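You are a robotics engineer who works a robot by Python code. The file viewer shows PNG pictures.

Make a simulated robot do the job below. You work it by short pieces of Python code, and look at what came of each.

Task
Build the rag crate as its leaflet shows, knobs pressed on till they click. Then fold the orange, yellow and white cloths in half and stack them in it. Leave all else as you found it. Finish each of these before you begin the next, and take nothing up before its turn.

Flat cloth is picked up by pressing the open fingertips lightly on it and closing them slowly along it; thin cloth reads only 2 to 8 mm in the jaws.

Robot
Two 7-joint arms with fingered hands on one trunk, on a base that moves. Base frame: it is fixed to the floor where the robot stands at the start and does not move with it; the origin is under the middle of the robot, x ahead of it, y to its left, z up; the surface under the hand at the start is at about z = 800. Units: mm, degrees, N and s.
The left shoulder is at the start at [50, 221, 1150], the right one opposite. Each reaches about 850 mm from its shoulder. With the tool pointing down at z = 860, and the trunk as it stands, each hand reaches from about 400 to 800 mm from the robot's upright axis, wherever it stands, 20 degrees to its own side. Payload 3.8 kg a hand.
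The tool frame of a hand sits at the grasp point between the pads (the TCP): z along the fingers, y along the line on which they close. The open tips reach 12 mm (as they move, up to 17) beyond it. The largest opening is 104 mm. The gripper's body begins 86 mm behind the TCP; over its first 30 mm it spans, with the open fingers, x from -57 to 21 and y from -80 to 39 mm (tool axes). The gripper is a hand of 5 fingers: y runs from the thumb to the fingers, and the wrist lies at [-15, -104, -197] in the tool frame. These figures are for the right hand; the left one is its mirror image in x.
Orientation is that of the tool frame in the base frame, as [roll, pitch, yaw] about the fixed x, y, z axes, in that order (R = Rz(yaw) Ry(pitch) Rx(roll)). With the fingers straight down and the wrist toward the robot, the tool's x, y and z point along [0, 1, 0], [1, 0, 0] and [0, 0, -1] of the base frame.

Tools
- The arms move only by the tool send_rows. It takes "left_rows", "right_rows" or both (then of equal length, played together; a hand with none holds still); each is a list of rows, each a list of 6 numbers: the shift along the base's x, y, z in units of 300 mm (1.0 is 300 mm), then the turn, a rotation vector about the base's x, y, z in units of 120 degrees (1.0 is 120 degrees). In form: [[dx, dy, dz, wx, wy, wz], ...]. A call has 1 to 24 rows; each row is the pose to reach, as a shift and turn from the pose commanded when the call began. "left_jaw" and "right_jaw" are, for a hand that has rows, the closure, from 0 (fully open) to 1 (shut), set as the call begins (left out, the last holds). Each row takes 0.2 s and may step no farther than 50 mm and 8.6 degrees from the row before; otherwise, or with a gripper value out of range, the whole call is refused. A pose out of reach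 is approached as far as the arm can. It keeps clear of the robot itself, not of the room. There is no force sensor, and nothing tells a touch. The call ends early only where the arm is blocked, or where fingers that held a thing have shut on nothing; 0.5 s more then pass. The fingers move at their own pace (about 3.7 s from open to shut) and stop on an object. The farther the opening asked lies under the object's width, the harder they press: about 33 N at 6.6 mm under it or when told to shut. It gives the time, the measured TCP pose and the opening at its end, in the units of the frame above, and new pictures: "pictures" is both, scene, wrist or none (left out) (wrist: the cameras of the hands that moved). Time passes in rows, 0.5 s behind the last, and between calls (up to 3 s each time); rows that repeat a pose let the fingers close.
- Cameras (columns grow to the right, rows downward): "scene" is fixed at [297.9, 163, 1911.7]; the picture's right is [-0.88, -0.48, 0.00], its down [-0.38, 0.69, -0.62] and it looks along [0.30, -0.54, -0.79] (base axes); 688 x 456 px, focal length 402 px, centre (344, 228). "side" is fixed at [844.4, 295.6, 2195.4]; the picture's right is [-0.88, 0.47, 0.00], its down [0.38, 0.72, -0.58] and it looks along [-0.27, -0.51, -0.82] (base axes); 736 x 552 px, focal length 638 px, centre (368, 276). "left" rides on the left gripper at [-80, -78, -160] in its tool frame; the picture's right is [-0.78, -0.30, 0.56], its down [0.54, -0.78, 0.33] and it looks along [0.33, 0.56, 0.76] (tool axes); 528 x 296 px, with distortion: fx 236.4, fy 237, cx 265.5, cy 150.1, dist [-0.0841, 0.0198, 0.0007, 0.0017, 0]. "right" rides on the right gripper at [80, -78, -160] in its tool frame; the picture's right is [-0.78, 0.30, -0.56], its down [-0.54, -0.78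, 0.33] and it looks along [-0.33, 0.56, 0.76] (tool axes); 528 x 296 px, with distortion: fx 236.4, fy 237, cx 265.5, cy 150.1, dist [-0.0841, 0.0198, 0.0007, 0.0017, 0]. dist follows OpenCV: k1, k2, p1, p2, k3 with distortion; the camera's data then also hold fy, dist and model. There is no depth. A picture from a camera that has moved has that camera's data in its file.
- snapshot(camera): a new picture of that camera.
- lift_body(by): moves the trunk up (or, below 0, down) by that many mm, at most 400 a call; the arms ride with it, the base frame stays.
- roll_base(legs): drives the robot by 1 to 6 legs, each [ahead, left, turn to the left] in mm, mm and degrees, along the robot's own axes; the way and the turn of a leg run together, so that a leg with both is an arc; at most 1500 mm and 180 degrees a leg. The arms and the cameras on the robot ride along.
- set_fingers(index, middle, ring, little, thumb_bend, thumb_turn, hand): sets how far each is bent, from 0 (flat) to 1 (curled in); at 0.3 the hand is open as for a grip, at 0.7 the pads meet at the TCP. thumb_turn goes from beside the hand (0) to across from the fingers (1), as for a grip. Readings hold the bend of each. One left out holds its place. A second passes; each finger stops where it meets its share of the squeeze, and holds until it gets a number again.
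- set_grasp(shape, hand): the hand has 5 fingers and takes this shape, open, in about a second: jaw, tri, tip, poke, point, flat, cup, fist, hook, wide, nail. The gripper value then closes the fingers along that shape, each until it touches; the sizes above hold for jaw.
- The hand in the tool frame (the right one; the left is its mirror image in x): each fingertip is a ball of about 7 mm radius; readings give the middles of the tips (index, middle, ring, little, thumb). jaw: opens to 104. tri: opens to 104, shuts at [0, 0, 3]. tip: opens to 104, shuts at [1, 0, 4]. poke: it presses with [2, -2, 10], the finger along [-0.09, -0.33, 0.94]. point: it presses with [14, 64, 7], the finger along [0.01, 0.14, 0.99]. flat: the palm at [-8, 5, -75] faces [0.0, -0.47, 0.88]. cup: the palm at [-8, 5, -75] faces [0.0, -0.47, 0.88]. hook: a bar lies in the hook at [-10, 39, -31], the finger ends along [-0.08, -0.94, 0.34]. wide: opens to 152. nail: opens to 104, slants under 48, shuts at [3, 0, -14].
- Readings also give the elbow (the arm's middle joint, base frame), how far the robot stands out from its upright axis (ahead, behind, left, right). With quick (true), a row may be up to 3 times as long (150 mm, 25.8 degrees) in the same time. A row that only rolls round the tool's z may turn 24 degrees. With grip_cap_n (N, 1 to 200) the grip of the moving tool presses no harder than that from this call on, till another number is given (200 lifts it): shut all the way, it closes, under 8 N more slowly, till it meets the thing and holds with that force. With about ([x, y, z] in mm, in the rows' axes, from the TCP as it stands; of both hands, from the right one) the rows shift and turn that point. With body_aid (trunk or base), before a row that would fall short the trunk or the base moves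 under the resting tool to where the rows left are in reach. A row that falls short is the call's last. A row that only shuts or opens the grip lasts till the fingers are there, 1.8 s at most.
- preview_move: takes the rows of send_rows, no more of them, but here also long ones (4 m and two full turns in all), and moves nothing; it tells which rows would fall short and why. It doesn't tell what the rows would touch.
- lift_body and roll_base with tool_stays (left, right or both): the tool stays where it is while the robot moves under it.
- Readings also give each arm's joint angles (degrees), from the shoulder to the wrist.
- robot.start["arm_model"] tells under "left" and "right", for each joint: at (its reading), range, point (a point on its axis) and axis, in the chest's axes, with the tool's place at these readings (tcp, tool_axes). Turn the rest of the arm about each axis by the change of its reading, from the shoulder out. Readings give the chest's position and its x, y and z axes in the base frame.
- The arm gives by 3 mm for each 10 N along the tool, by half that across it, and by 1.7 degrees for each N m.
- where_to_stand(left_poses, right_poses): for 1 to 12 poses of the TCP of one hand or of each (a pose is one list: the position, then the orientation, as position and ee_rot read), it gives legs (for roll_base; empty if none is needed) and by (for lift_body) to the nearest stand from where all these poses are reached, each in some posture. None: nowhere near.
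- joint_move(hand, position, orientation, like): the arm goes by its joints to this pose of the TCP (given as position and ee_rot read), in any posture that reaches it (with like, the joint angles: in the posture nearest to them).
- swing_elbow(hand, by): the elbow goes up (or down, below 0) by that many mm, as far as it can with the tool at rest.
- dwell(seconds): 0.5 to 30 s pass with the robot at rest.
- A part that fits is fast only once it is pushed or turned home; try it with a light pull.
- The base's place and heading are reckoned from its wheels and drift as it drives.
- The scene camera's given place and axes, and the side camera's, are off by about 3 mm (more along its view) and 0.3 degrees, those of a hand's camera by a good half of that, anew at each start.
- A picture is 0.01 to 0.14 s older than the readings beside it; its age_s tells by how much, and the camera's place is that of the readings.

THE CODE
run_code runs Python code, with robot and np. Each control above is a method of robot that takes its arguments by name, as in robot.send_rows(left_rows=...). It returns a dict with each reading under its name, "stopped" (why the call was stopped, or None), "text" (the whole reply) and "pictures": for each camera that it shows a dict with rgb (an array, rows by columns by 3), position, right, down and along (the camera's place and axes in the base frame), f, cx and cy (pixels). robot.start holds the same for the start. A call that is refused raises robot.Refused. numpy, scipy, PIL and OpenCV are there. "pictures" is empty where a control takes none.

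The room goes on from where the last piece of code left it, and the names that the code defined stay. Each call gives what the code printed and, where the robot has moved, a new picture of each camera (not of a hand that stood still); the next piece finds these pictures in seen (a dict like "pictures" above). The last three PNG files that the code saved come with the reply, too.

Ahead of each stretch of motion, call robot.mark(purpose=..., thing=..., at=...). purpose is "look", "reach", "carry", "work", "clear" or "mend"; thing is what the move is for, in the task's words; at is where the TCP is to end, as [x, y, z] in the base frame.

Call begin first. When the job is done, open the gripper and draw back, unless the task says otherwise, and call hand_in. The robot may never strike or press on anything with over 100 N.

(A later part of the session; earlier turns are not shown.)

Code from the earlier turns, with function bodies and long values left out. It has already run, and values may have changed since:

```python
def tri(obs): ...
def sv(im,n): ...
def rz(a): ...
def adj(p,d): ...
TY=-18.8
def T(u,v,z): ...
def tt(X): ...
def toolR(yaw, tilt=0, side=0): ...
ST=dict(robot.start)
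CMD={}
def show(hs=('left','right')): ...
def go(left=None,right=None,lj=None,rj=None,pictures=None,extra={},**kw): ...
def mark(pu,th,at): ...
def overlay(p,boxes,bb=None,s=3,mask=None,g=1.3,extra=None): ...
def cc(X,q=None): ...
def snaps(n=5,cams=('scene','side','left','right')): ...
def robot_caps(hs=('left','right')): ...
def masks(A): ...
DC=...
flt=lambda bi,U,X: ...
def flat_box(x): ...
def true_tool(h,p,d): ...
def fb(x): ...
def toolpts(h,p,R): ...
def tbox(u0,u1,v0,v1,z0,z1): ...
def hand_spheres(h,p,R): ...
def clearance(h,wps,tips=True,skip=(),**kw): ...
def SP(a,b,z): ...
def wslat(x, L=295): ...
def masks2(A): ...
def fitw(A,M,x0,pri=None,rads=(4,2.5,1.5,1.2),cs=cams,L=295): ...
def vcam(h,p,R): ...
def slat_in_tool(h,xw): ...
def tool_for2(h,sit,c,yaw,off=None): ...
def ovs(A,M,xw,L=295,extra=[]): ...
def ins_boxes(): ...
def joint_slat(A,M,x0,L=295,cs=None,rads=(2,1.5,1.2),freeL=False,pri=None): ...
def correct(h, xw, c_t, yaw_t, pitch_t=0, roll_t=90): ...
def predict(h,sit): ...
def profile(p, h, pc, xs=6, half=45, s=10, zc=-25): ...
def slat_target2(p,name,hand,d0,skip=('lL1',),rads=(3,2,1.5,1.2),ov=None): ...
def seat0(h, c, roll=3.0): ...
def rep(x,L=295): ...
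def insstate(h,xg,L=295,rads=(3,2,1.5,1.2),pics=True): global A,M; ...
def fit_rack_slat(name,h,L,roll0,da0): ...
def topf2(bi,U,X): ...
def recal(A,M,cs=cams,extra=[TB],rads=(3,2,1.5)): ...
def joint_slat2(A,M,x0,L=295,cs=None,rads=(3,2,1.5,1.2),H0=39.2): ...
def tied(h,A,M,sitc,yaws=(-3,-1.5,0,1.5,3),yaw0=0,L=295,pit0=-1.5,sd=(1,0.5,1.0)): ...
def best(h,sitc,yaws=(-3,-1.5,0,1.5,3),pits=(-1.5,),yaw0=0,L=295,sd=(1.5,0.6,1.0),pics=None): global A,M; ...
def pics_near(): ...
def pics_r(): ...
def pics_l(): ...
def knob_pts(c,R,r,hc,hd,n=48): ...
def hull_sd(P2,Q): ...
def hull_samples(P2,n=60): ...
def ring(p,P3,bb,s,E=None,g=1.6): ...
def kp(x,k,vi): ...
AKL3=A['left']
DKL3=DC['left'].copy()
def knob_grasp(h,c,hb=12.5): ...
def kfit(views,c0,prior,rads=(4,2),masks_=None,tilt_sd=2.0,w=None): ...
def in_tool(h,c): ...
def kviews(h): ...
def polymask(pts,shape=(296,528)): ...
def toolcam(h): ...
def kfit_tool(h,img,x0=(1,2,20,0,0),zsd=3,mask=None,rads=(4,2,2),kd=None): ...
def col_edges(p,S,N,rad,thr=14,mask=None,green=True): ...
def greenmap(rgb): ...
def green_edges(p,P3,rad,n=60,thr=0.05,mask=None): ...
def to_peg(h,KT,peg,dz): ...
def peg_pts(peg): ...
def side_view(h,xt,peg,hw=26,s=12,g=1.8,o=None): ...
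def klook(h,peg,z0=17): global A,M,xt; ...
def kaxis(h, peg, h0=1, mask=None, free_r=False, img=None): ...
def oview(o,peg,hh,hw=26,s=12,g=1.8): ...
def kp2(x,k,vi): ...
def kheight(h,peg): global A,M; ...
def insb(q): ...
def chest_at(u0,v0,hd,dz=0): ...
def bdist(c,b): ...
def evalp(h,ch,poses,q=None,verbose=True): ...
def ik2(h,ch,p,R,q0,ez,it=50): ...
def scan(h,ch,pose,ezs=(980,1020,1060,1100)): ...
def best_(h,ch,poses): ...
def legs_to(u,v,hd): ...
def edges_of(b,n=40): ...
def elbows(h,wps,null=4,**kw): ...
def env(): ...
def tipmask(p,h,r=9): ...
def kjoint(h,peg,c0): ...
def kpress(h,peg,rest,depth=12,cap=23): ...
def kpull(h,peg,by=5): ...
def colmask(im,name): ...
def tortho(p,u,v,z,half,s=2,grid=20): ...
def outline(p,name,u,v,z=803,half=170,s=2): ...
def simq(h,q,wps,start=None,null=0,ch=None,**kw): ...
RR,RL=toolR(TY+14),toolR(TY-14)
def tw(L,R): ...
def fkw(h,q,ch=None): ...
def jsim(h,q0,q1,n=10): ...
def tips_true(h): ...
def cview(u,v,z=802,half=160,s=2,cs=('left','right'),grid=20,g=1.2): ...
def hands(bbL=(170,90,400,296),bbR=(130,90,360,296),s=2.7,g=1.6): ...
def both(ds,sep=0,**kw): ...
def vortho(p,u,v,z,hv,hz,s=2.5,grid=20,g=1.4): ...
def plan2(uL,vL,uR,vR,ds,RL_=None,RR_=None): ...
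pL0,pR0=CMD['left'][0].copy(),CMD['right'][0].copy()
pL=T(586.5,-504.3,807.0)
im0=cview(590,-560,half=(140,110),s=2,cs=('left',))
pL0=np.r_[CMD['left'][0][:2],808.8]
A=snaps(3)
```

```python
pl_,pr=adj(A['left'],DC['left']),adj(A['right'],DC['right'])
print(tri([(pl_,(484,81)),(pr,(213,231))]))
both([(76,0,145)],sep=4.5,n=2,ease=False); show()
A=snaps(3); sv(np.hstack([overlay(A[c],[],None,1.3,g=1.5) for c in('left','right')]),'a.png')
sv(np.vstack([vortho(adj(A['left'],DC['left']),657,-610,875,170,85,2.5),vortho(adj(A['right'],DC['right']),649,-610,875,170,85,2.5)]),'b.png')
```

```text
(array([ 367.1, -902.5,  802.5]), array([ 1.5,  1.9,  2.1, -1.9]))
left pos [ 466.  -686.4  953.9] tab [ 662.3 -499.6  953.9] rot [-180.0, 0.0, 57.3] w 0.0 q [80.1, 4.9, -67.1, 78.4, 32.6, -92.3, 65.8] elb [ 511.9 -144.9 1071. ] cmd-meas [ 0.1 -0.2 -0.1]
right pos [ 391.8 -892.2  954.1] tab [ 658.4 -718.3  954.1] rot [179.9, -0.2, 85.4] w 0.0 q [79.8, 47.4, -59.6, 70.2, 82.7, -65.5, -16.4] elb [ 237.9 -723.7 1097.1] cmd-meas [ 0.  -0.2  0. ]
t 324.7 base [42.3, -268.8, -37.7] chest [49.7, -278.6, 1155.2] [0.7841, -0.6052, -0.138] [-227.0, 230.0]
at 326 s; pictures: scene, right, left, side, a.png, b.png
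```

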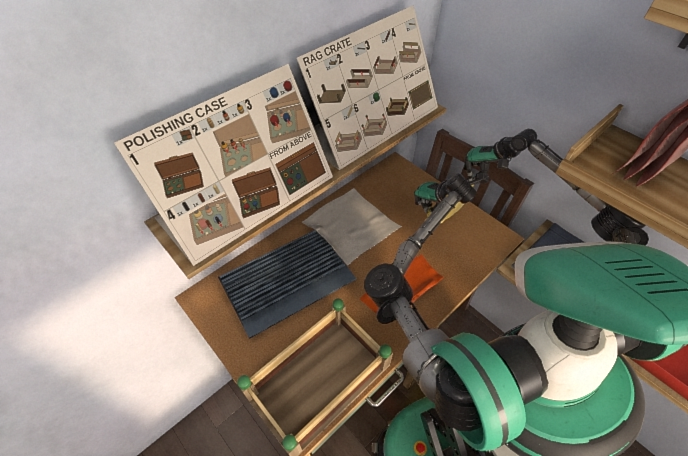

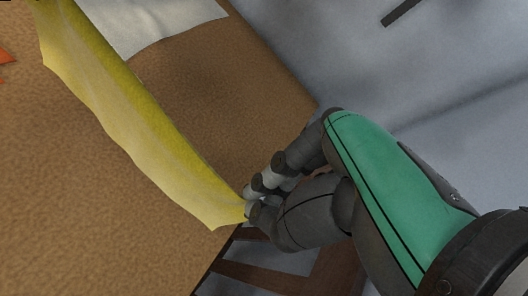

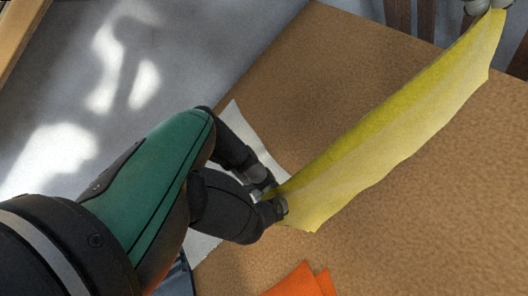

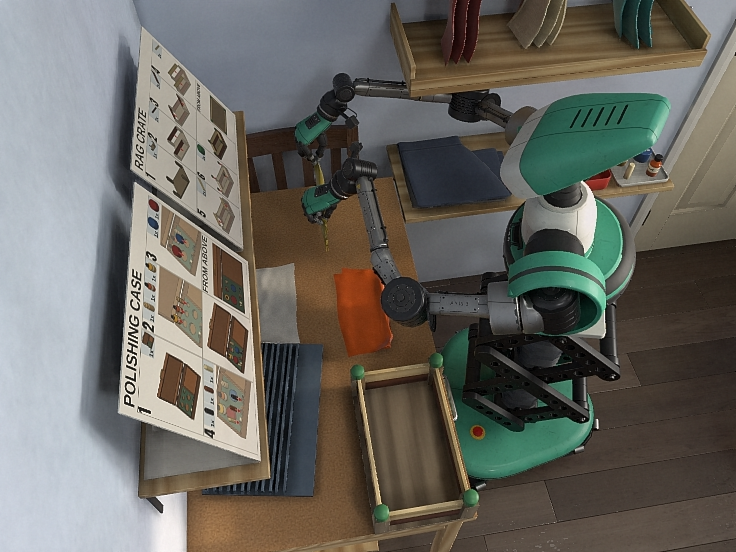

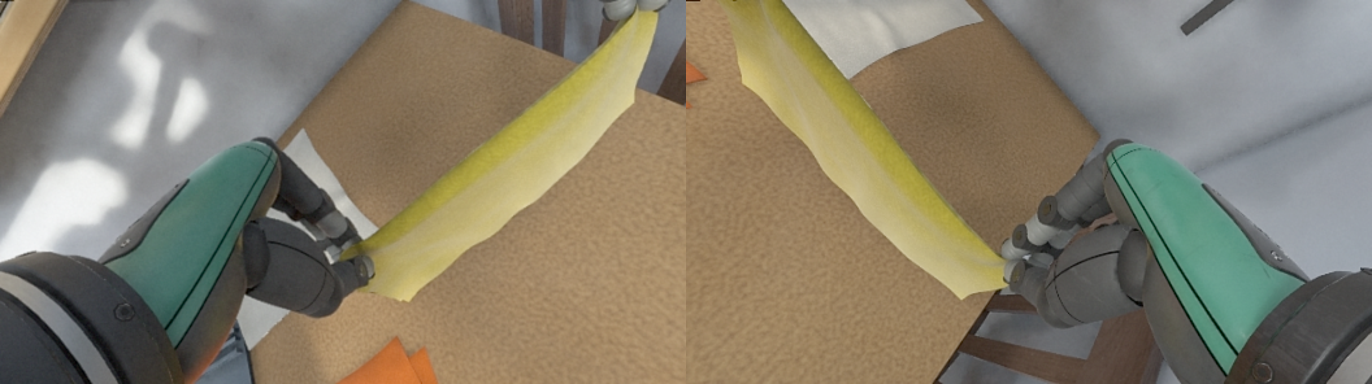

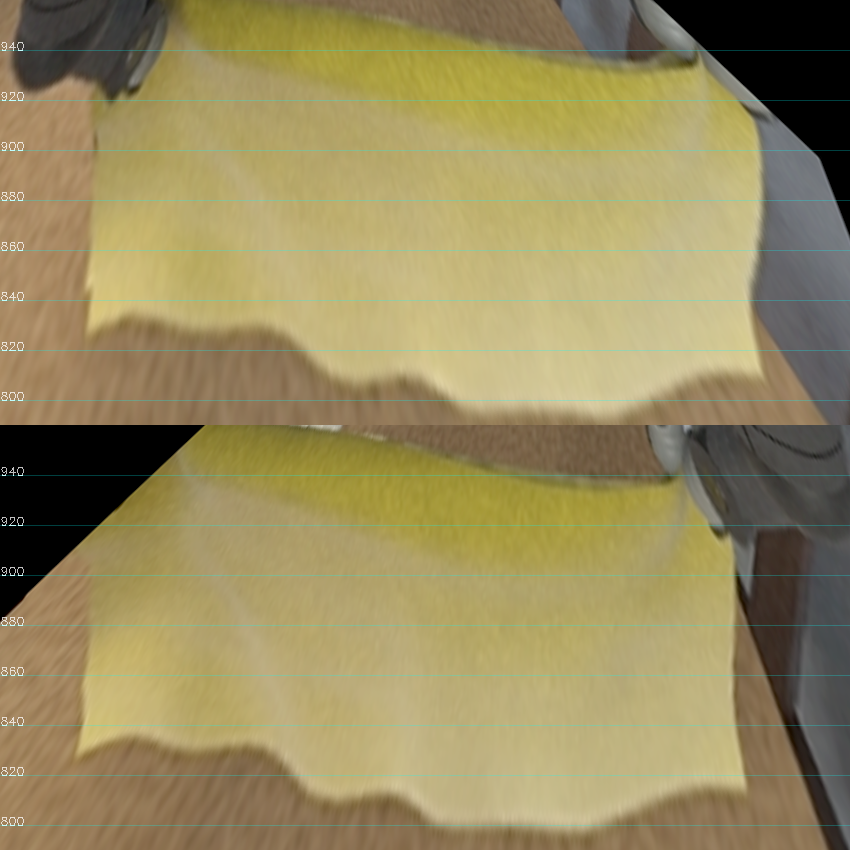

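```python
lay=[(64,0,135),(14,0,86),(-38,0,24),(-50,0,7)]
for h,p0,R_,sg in(('left',pL0,RL,1),('right',pR0,RR,-1)): print(h,simq(h,ST[h+'_joint angles'],[(p0+T(*d)+T(0,4*sg,0),R_) for d in lay])[1])
mark('work','yellow cloth',pL0+T(-50,0,7))
both(lay,sep=4,step=17); show()
A=snaps(3); sv(np.hstack([overlay(A[c],[],None,1.3,g=1.5) for c in('left','right')]),'a.png'); sv(cview(600,-610,z=804,cs=('side','scene')),'b.png'); sv(cview(600,-610,z=804),'c.png')
```

```text
left margin 21 clear 241 elbow z 994..1060 end [ 480. -134.  994.] q [ 65.   5. -81.  92.  20. -93.  84.]
right margin 48 clear 51 elbow z 1079..1090 end [ 112. -754. 1079.] q [ 56.  70. -62.  96.  84. -43. -14.]
left pos [ 345.7 -646.6  817. ] tab [ 535.6 -500.7  817. ] rot [179.9, 0.1, 57.3] w 0.0 q [65.6, 5.2, -81.2, 92.6, 20.7, -93.6, 84.9] elb [ 482.2 -134.7  995. ] cmd-meas [ 0.9  0.1 -1.2]
right pos [ 271.9 -851.3  816.9] tab [ 531.7 -718.3  816.9] rot [-180.0, 0.1, 85.4] w 0.0 q [57.2, 70.8, -62.8, 96.1, 84.5, -43.4, -13.8] elb [ 111.1 -754.6 1079.9] cmd-meas [ 0.8 -0.  -0.8]
t 328.9 base [42.3, -268.8, -37.7] chest [49.8, -278.5, 1154.1] [0.784, -0.6051, -0.1389] [-227.0, 230.0]
at 329 s; pictures: scene, right, left, side, a.png, b.png, c.png
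```

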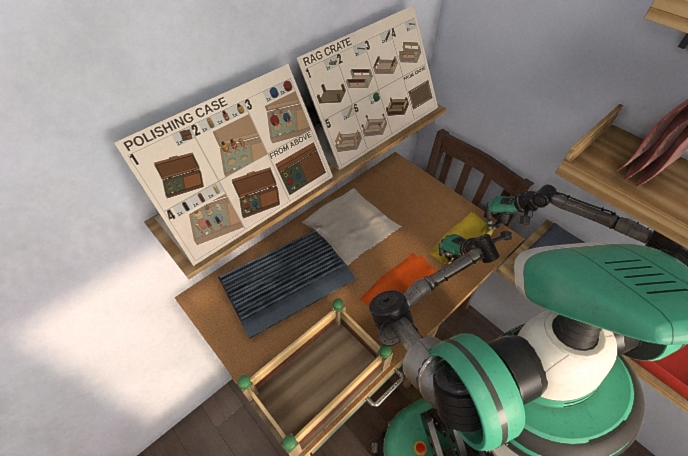

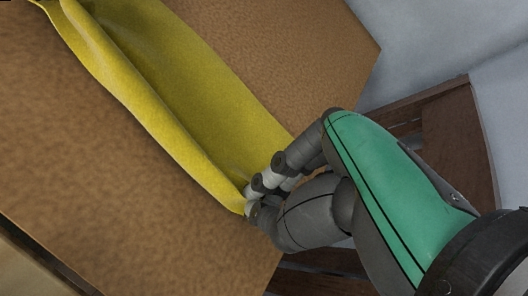

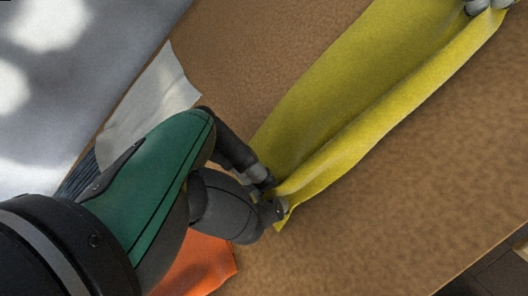

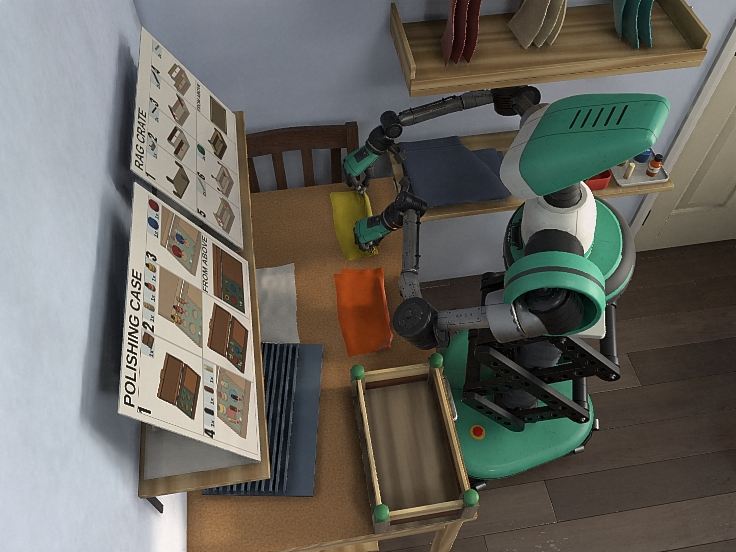

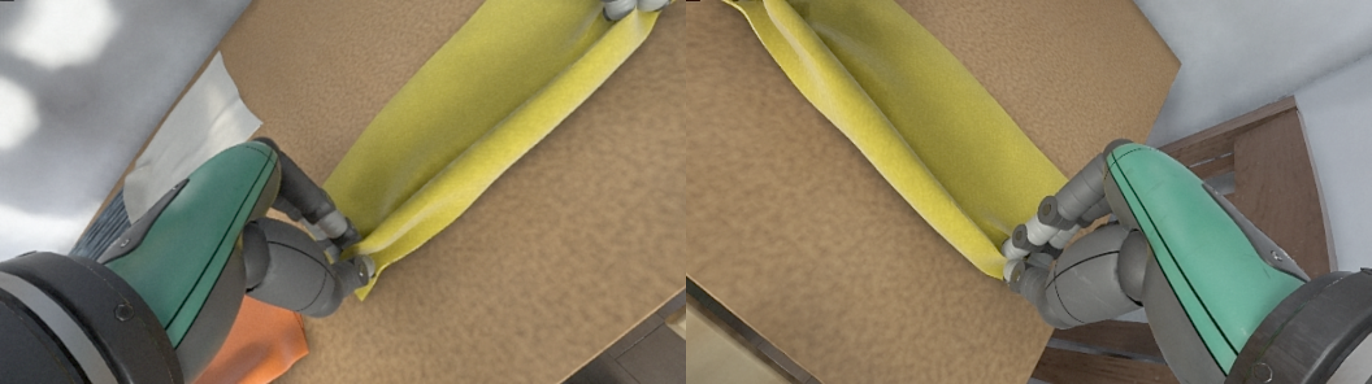

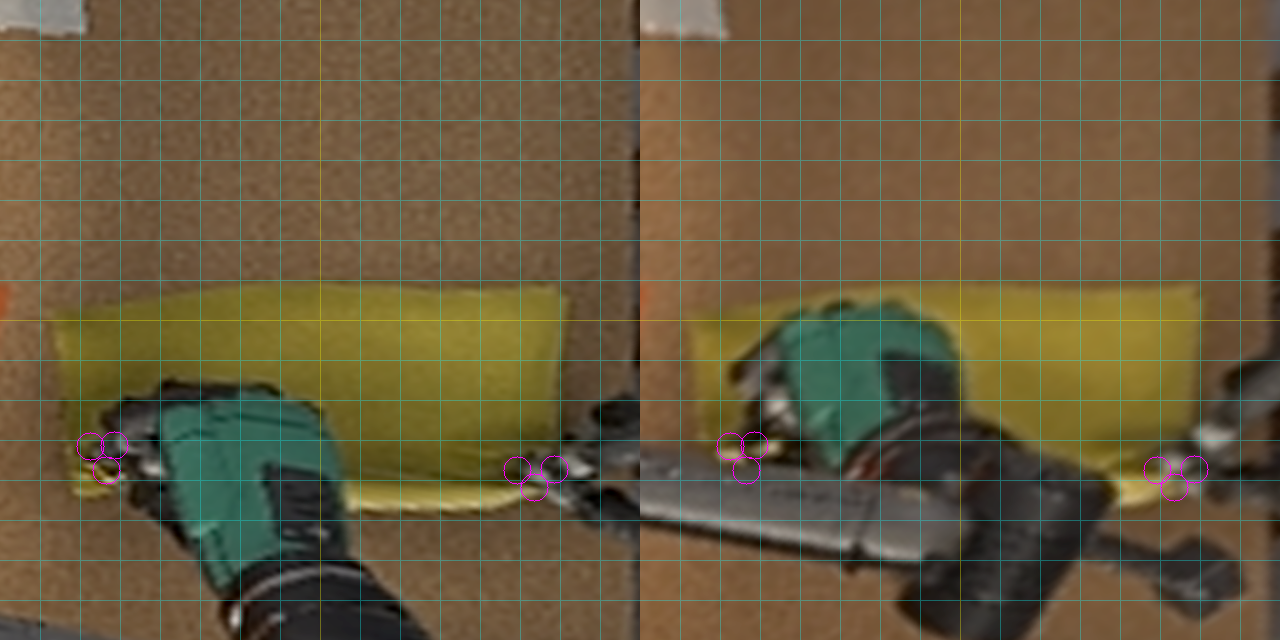

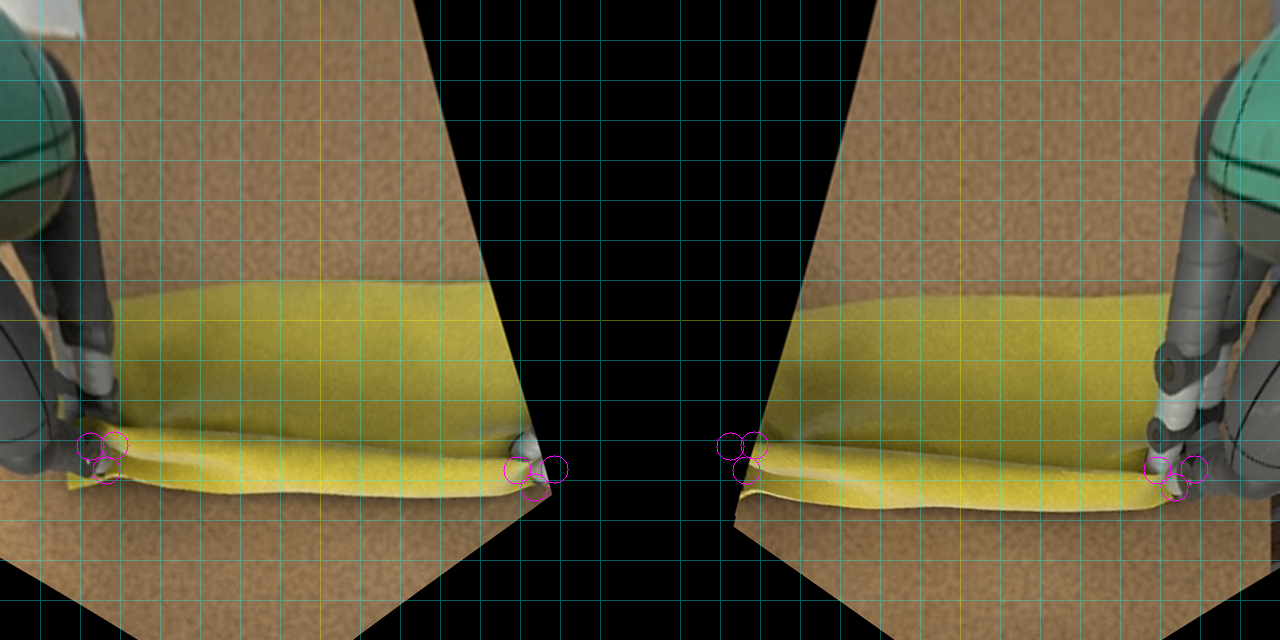

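```python
A=snaps(6)
sv(overlay(A['left'],[],(200,0,528,260),4,g=1.5),'a.png'); sv(overlay(A['right'],[],(0,0,328,260),4,g=1.5),'b.png')
sv(np.hstack([overlay(A['side'],[],(315,175,400,275),7,g=1.4),overlay(A['scene'],[],(420,185,520,285),7,g=1.4)]),'c.png')
```

```text
at 329 s; pictures: a.png, b.png, c.png
```

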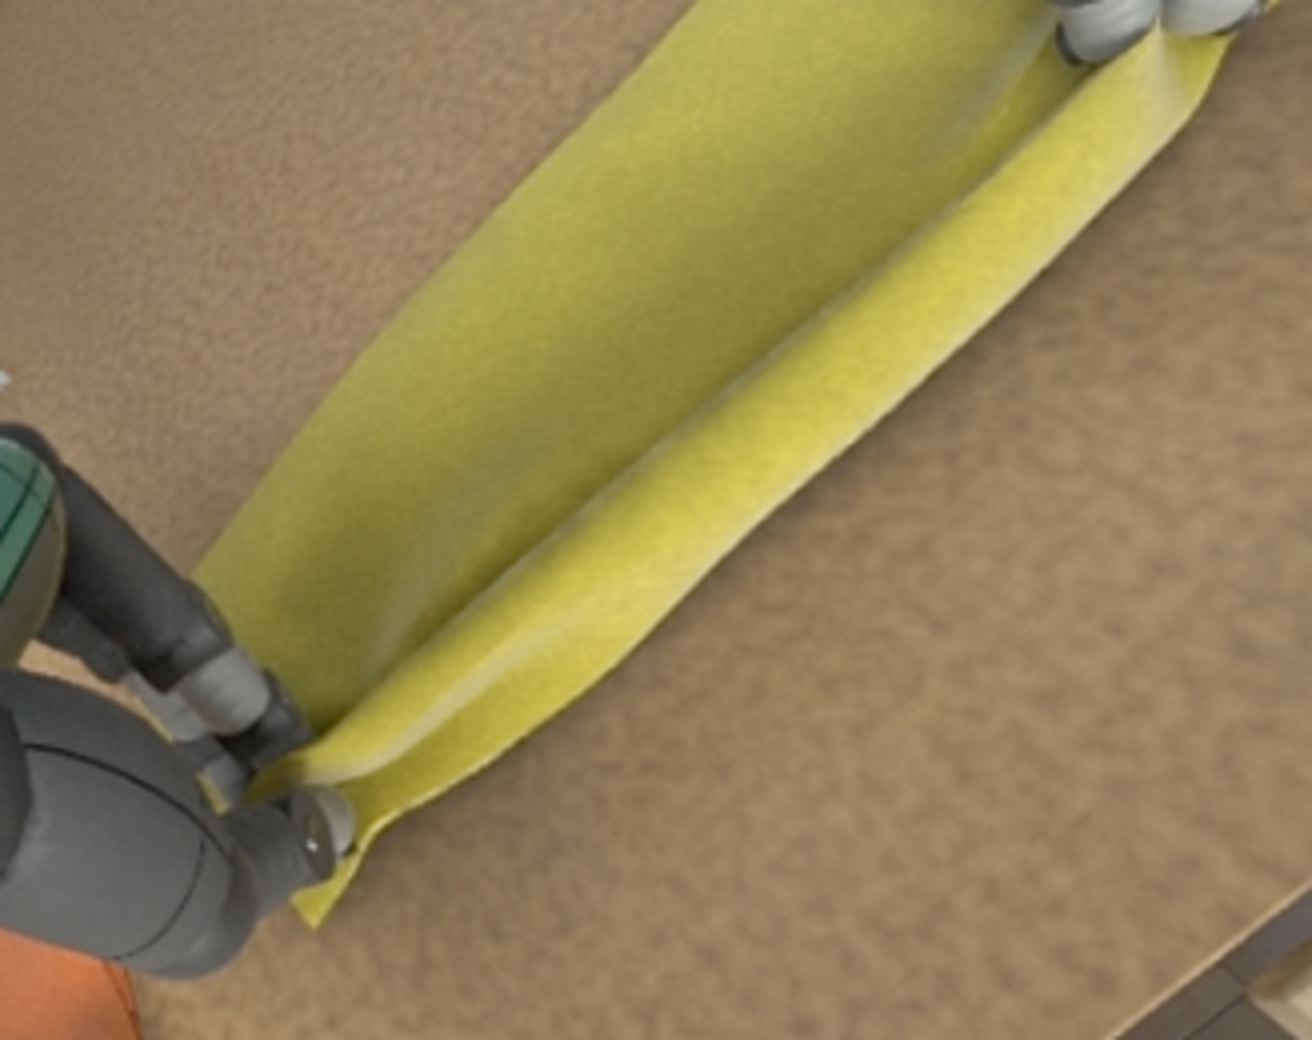

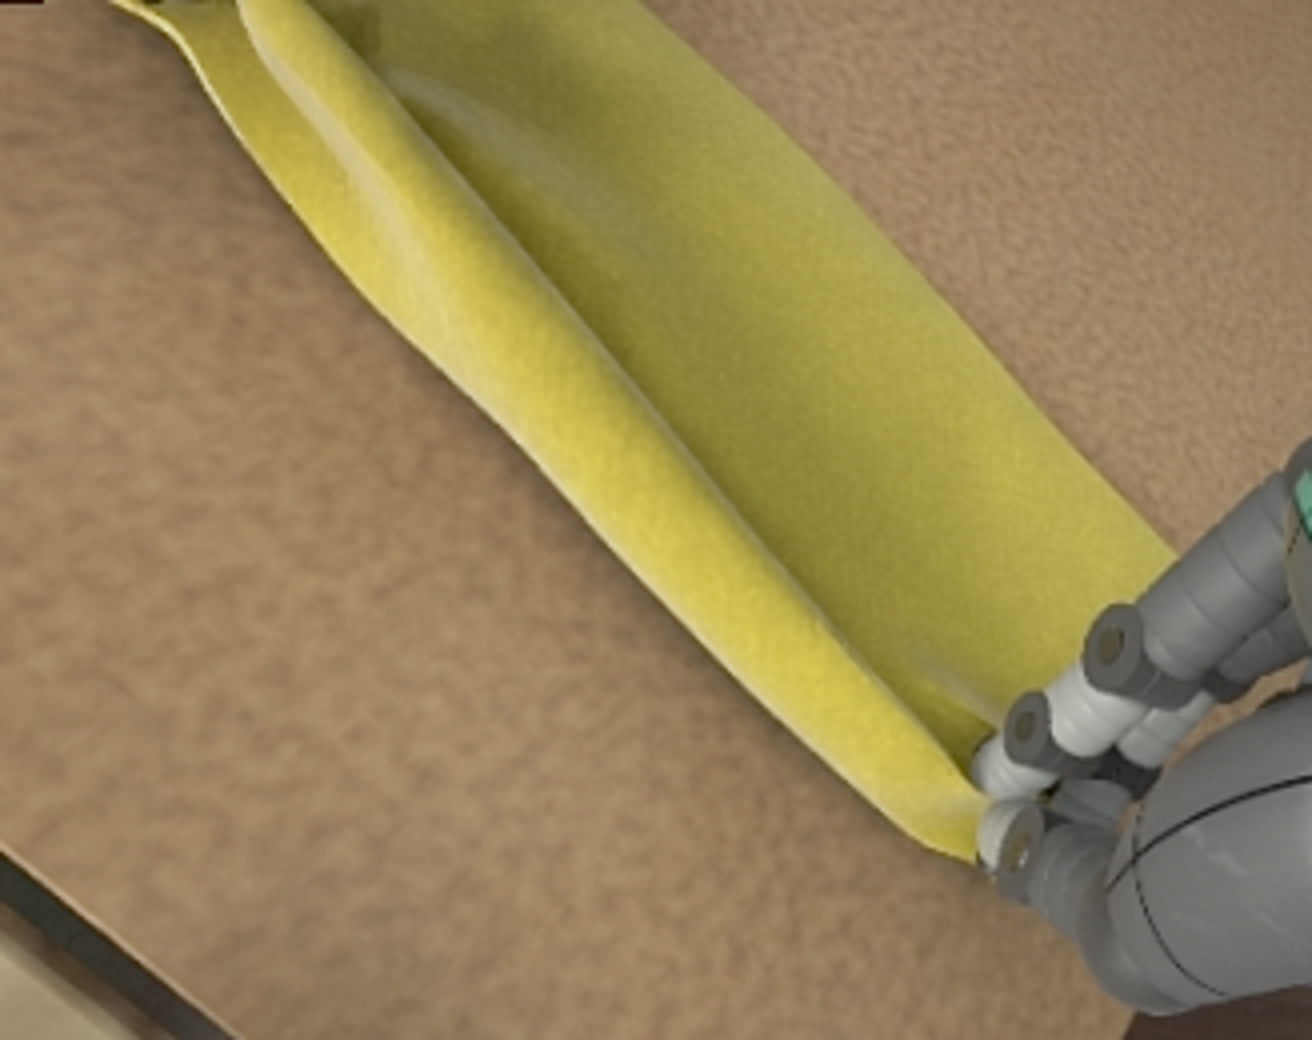

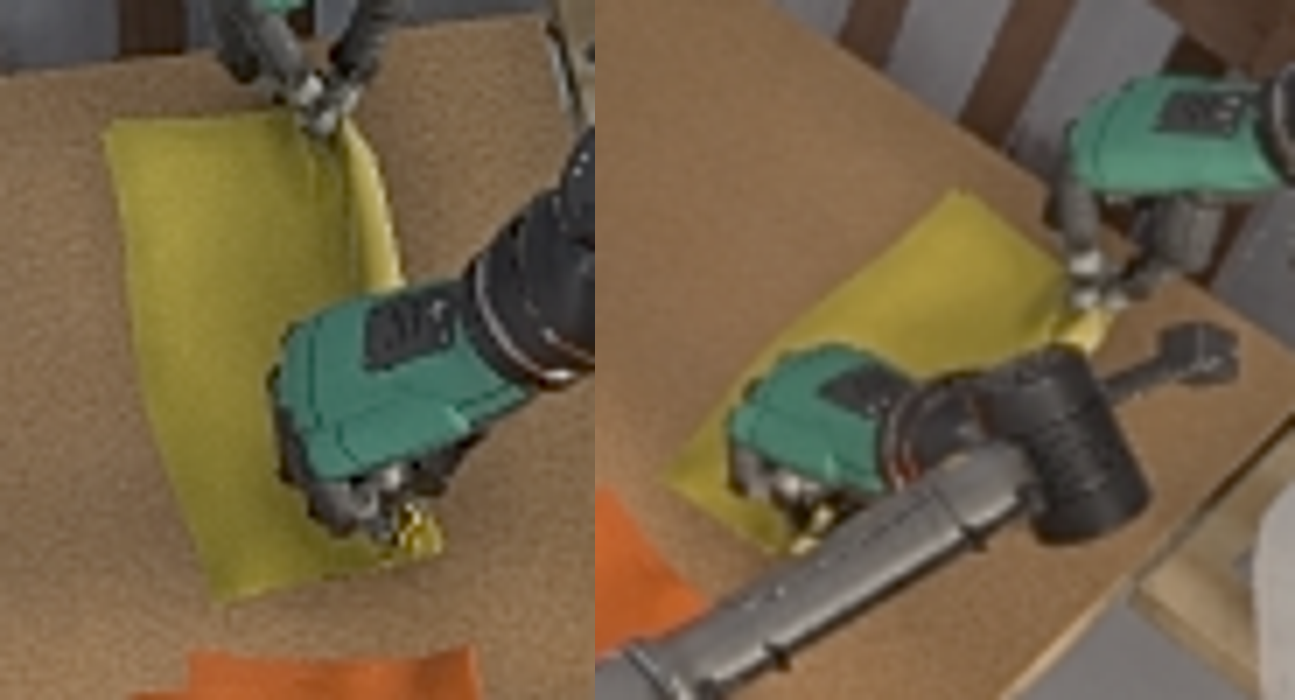

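```python
lay=[(-62,0,13),(-86,0,12)]
for h,p0,R_,sg in(('left',pL0,RL,1),('right',pR0,RR,-1)): print(h,simq(h,ST[h+'_joint angles'],[(p0+T(*d)+T(0,4*sg,0),R_) for d in lay])[1])
mark('work','yellow cloth',pL0+T(-86,0,12))
both(lay,sep=4,n=4,ease=False); show()
A=snaps(4); sv(np.hstack([overlay(A[c],[],None,1.3,g=1.5) for c in('left','right')]),'a.png'); sv(cview(600,-610,z=804,cs=('side','scene')),'b.png'); sv(cview(600,-610,z=804),'c.png')
```

```text
left margin 17 clear 236 elbow z 990..994 end [ 476. -141.  990.] q [ 64.   4. -83.  97.  20. -98.  88.]
right margin 41 clear 43 elbow z 1090..1100 end [  80. -758. 1100.] q [ 55.  78. -63. 103.  86. -40. -13.]
left pos [ 312.3 -634.8  821. ] tab [ 500.2 -500.3  821. ] rot [179.9, 0.1, 57.2] w 0.0 q [64.0, 3.7, -82.2, 96.7, 19.1, -98.3, 87.6] elb [ 474.7 -140.6  988. ] cmd-meas [ 0.3 -0.1 -0.2]
right pos [ 238.6 -839.2  821.3] tab [ 496.3 -717.5  821.3] rot [-180.0, 0.1, 85.4] w 0.0 q [54.3, 78.2, -62.5, 103.2, 86.3, -40.4, -13.4] elb [  79.5 -757.9 1100. ] cmd-meas [ 0.  -0.5 -0.2]
t 330.3 base [42.3, -268.8, -37.7] chest [49.6, -278.6, 1154.1] [0.784, -0.605, -0.1388] [-227.0, 230.0]
at 330 s; pictures: scene, right, left, side, a.png, b.png, c.png
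```

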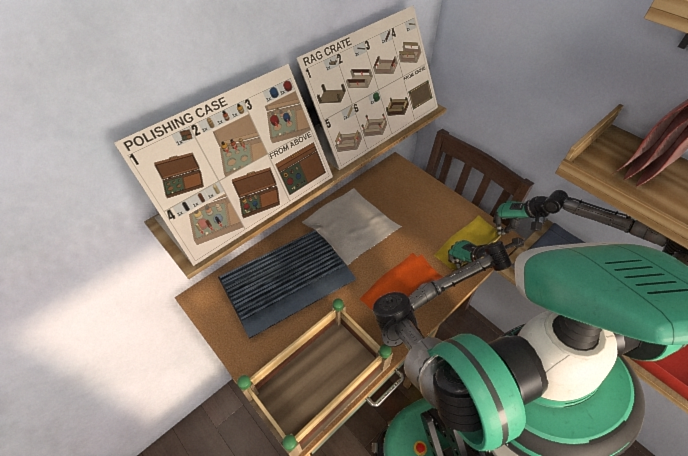

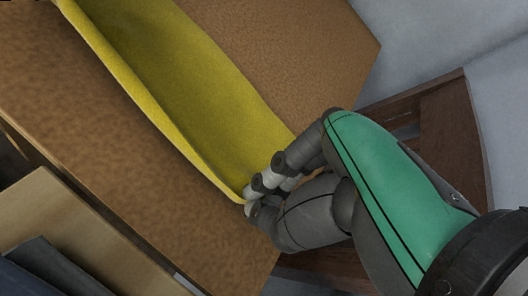

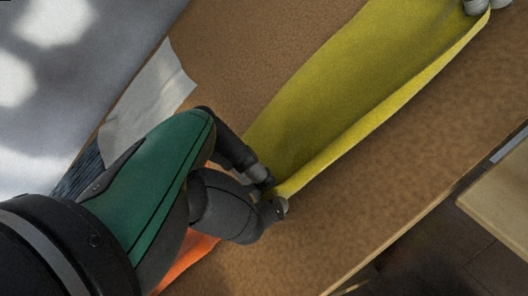

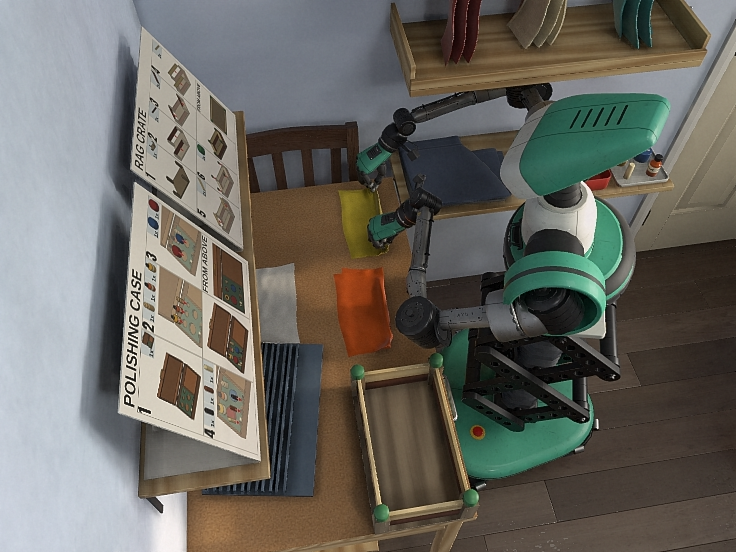

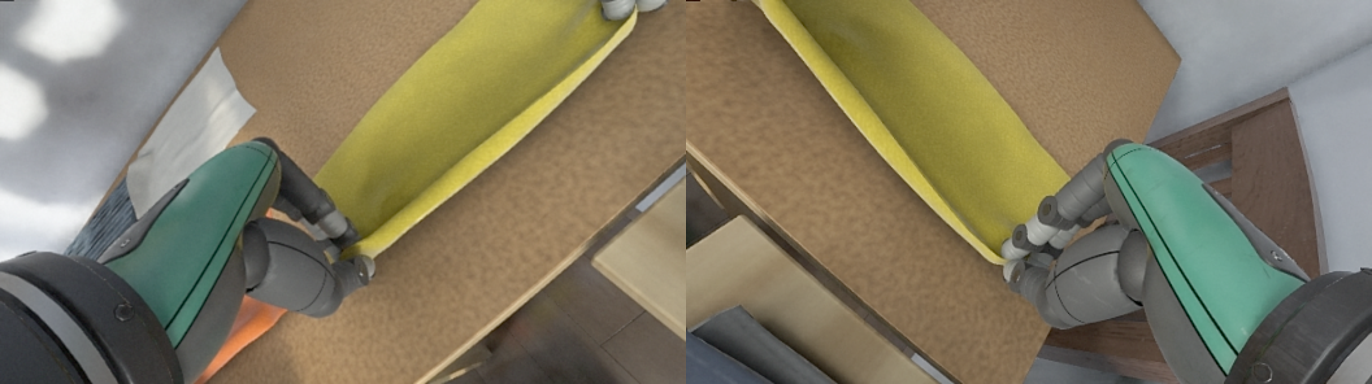

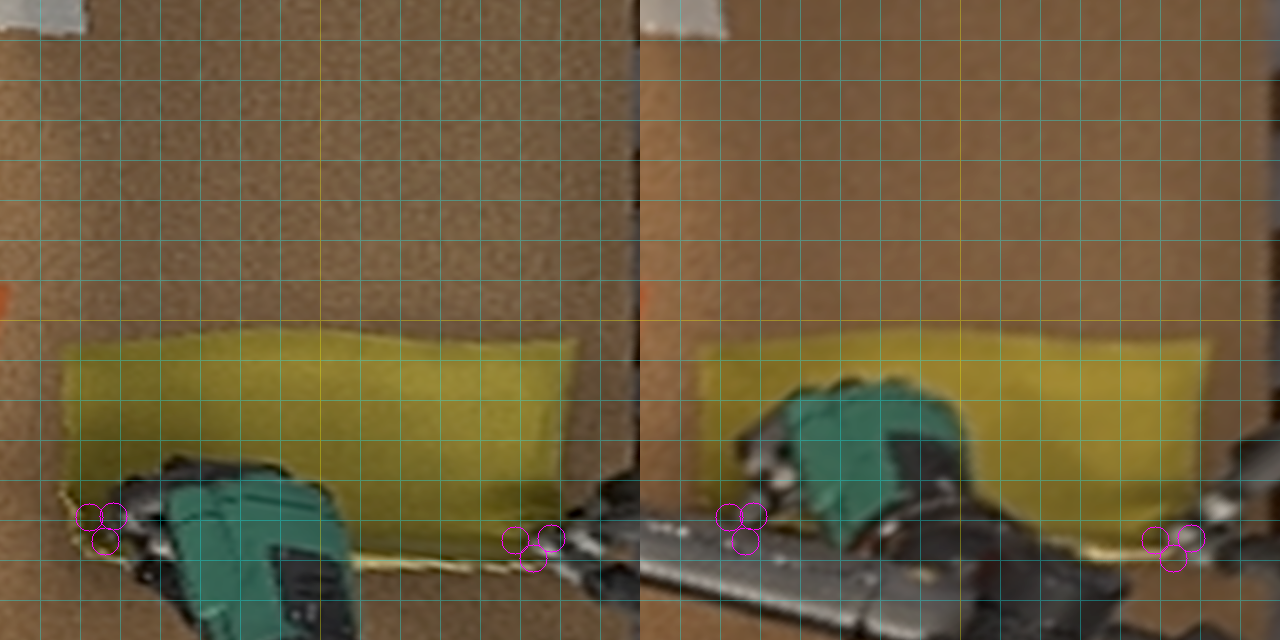

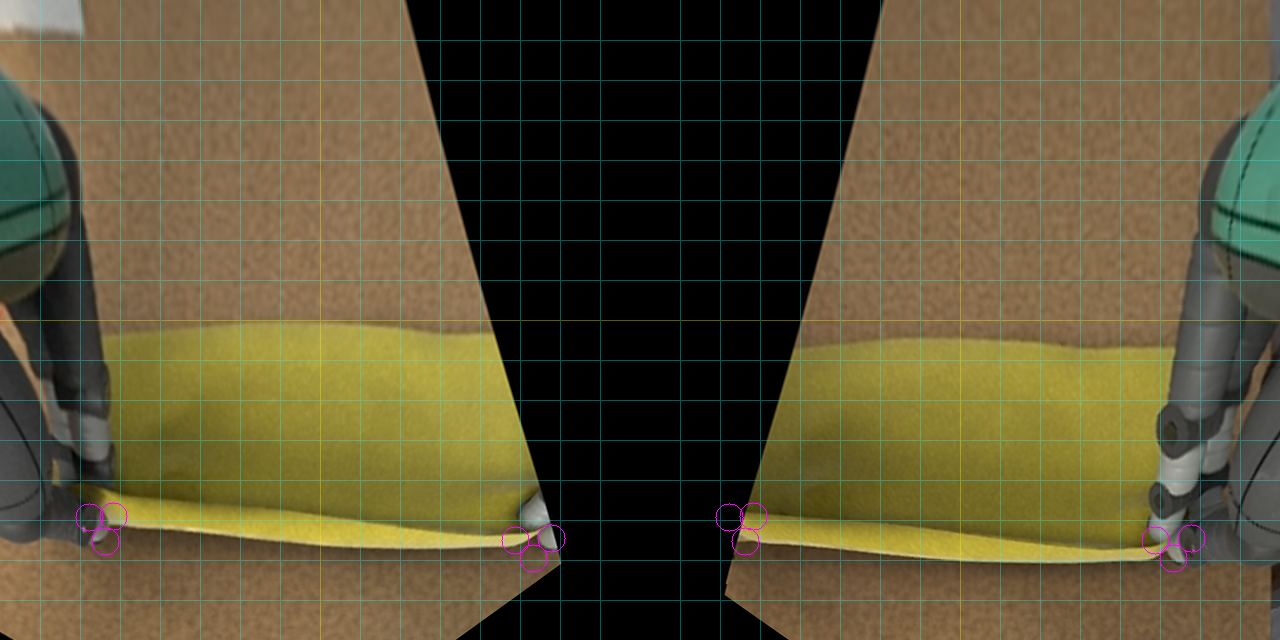

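```python
mark('clear','yellow cloth',pL0+T(-88,0,60))
both([(-88,0,11)],sep=4,n=2,ease=False,lj=1-30/104,rj=1-30/104)
both([(-90,0,28),(-80,0,62)],sep=4,n=3,ease=False); show()
A=snaps(4); sv(np.hstack([overlay(A[c],[],None,1.3,g=1.5) for c in('left','right')]),'a.png'); sv(cview(600,-610,z=804,cs=('side','scene')),'b.png'); sv(cview(600,-610,z=804),'c.png')
```

```text
left pos [ 318.6 -637.1  871.1] tab [ 506.9 -500.4  871.1] rot [-180.0, 0.1, 57.3] w 31.8 q [68.0, 3.2, -78.0, 99.2, 23.1, -103.0, 85.3] elb [ 484.8 -145.5 1006.9] cmd-meas [-0.4  0.3 -0.3]
right pos [ 244.1 -841.8  870.9] tab [ 502.4 -718.2  870.9] rot [-179.9, 0.1, 85.4] w 29.4 q [57.9, 79.4, -58.9, 105.1, 88.3, -47.2, -12.0] elb [  77.7 -759.6 1110. ] cmd-meas [0.2 0.2 0.2]
t 332.4 base [42.3, -268.8, -37.7] chest [50.2, -278.8, 1154.0] [0.7839, -0.605, -0.1395] [-227.0, 230.0]
at 332 s; pictures: scene, right, left, side, a.png, b.png, c.png
```

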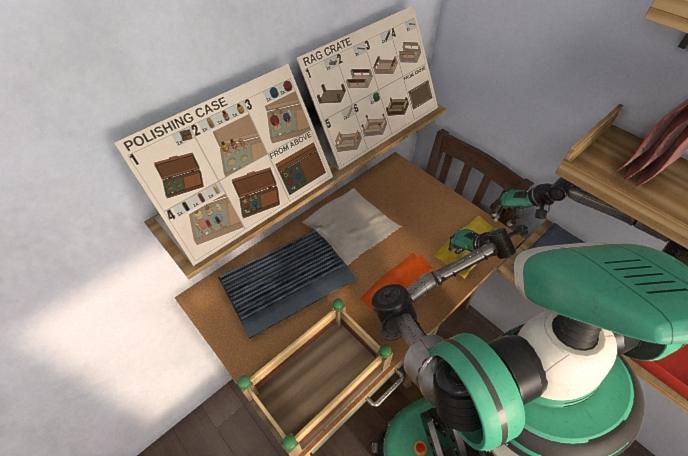

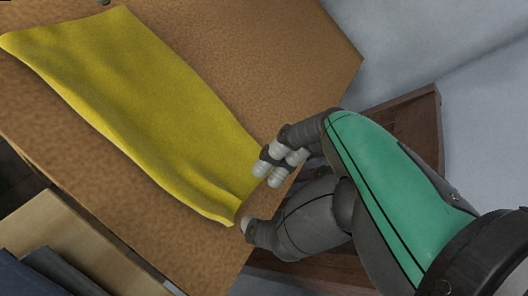

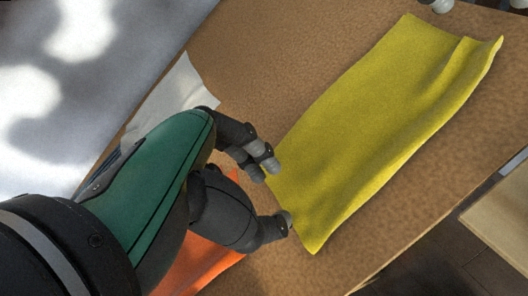

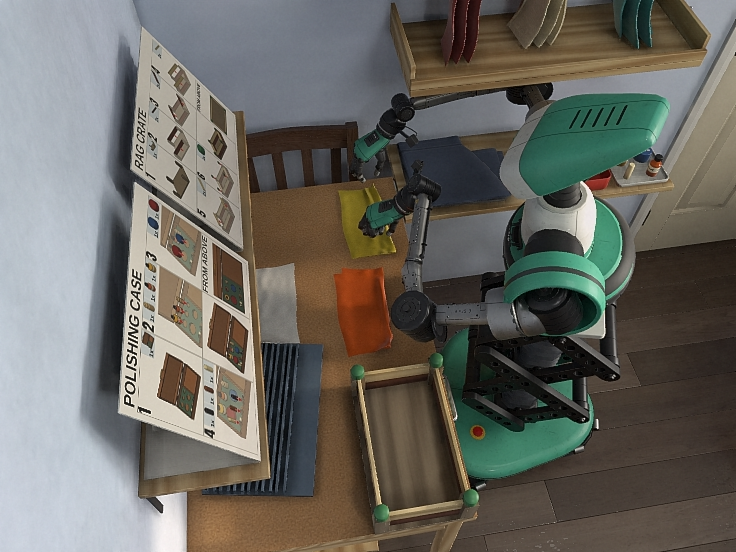

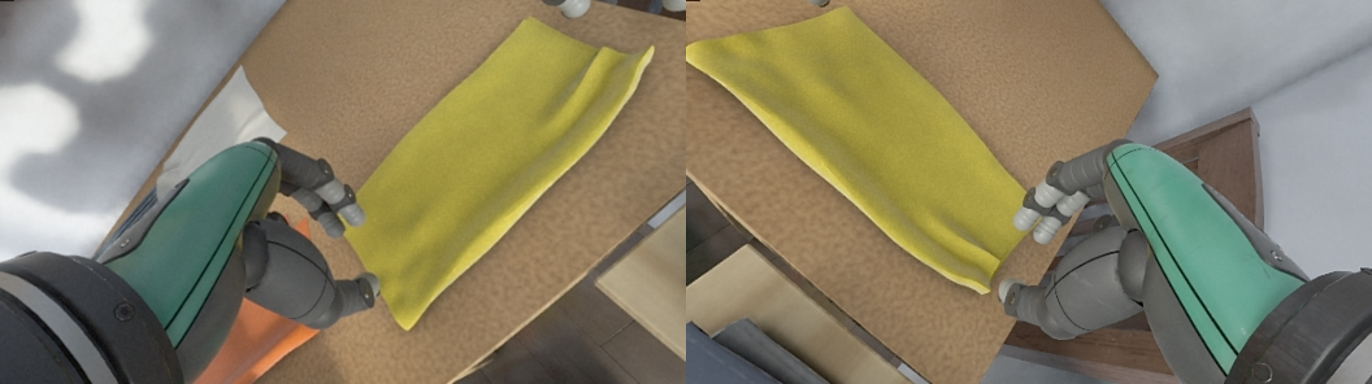

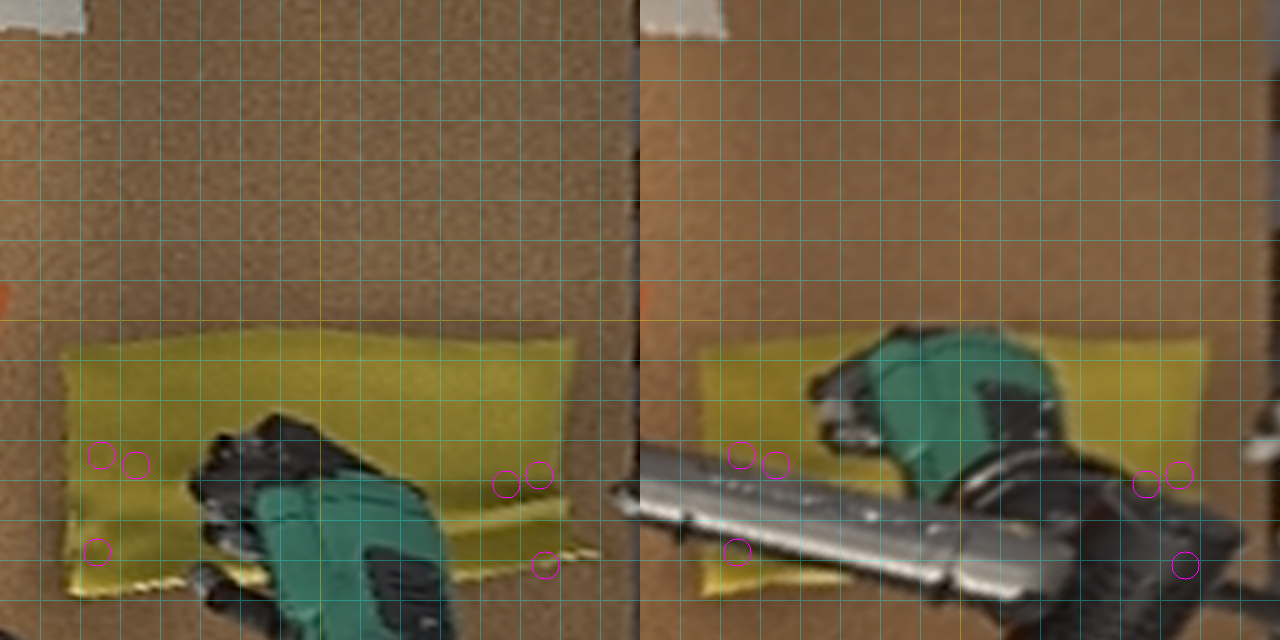

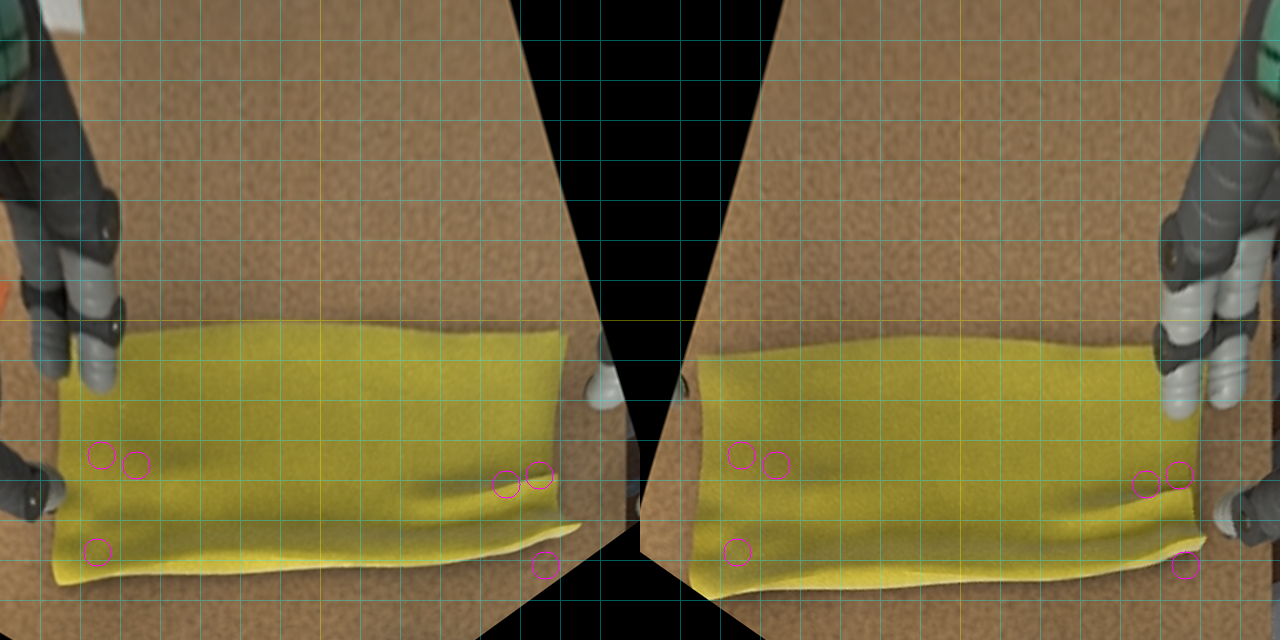

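```python
A=snaps(6,('scene','side')); pc=adj(A['scene'],DC['scene']); ps=adj(A['side'],DC['side'])
sv(np.hstack([tortho(pc,870,-372,802,160,2),tortho(adj(AKL3,DKL3),870,-372,802,160,2)]),'a.png')
sv(np.hstack([overlay(AKL3,[],(160,0,330,130),4,g=1.2),overlay(A['scene'],[],(290,180,410,271),5.715,g=1.0)[:520]]),'b.png')
RLw,RRw=toolR(TY-14,8),toolR(TY+14,8)
dsW=[(0,0,30),(0,0,0),(-15,0,50),(-30,0,100),(-40,0,140),(-55,0,130),(-165,0,15),(-185,0,12),(-185,0,60)]
for st in[(126.6,-241,-19),(126.6,-241,-10),(126.6,-241,-6),(126.6,-241,-2)]:
    ch=chest_at(*st); b=ST['robot x, y, heading']; Rr=rz(TY+st[2]-b[2]); print(st)
    WL,WR=plan2(876,-285,872,-470,dsW,RLw,RRw)
    for h,W in(('left',WL),('right',WR)):
        start=(T(st[0],st[1],0)+Rr@(CMD[h][0]-[b[0],b[1],0]),Rr@CMD[h][1])
        q,s=simq(h,ST[h+'_joint angles'],W[:2],ch=ch,start=start); print('  ',h,np.round(tt(start[0])),s)
        q,s=simq(h,q,W[2:],ch=ch,start=W[1]); print('     ',s)
```

```text
(126.6, -241, -19)
   left [ 506. -501.  871.] margin 15 clear 157 elbow z 1011..1047 end [ 515.  -15. 1034.] q [ 70.  30. -69.  62.  34. -49.  47.]
      margin 29 clear 157 elbow z 1024..1075 end [ 486.   80. 1039.] q [ 64.  49. -69. 115.  26. -76.  70.]
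   right [ 502. -719.  871.] margin -92 clear 50 elbow z 1047..1101 end [ 377. -500. 1052.] q [ 78. -14. -75.   3.  92. -35. -30.]
      margin -68 clear 30 elbow z 1078..1131 end [ 291. -690. 1114.] q [ 91.  36. -96.  92.  57. -40.  38.]
(126.6, -241, -10)
   left [ 542. -439.  871.] margin 17 clear 168 elbow z 1013..1052 end [ 488.  -49. 1042.] q [ 74.  12. -70.  45.  37. -45.  39.]
      margin 37 clear 169 elbow z 1012..1077 end [ 461.   72. 1028.] q [ 67.  36. -72. 107.  26. -75.  65.]
   right [ 572. -654.  871.] margin -24 clear 50 elbow z 1050..1097 end [ 423. -467. 1080.] q [ 79.   2. -70.  17.  79. -35. -19.]
      margin 19 clear 43 elbow z 1059..1108 end [ 296. -706. 1078.] q [ 77.  50. -80. 101.  50. -48.  37.]
(126.6, -241, -6)
   left [ 555. -409.  871.] margin 18 clear 173 elbow z 1014..1060 end [ 474.  -74. 1051.] q [ 76.   2. -70.  33.  40. -41.  33.]
      margin 30 clear 174 elbow z 1010..1080 end [ 450.   68. 1026.] q [ 69.  30. -73. 103.  26. -74.  63.]
   right [ 599. -622.  871.] margin 24 clear 51 elbow z 1051..1088 end [ 426. -525. 1056.] q [ 76.  10. -61.  26.  68. -37. -13.]
      margin 36 clear 70 elbow z 1035..1081 end [ 295. -706. 1051.] q [ 64.  54. -65. 105.  47. -52.  34.]
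(126.6, -241, -2)
   left [ 565. -379.  871.] margin -7 clear 179 elbow z 1015..1075 end [ 452. -122. 1072.] q [ 82. -18. -71.   2.  56. -31.  14.]
      margin -1371 clear 376 elbow z 1404..1432 end [ 238. -154. 1407.] q [ 170.  -23.  -31.    2.   94. -107. -172.]
   right [ 625. -588.  871.] margin 38 clear 51 elbow z 1043..1089 end [ 426. -559. 1043.] q [ 73.  22. -62.  40.  64. -38.  -3.]
      margin 35 clear 69 elbow z 1041..1078 end [ 300. -713. 1060.] q [ 61.  61. -62. 109.  47. -51.  36.]
at 332 s; pictures: a.png, b.png
```

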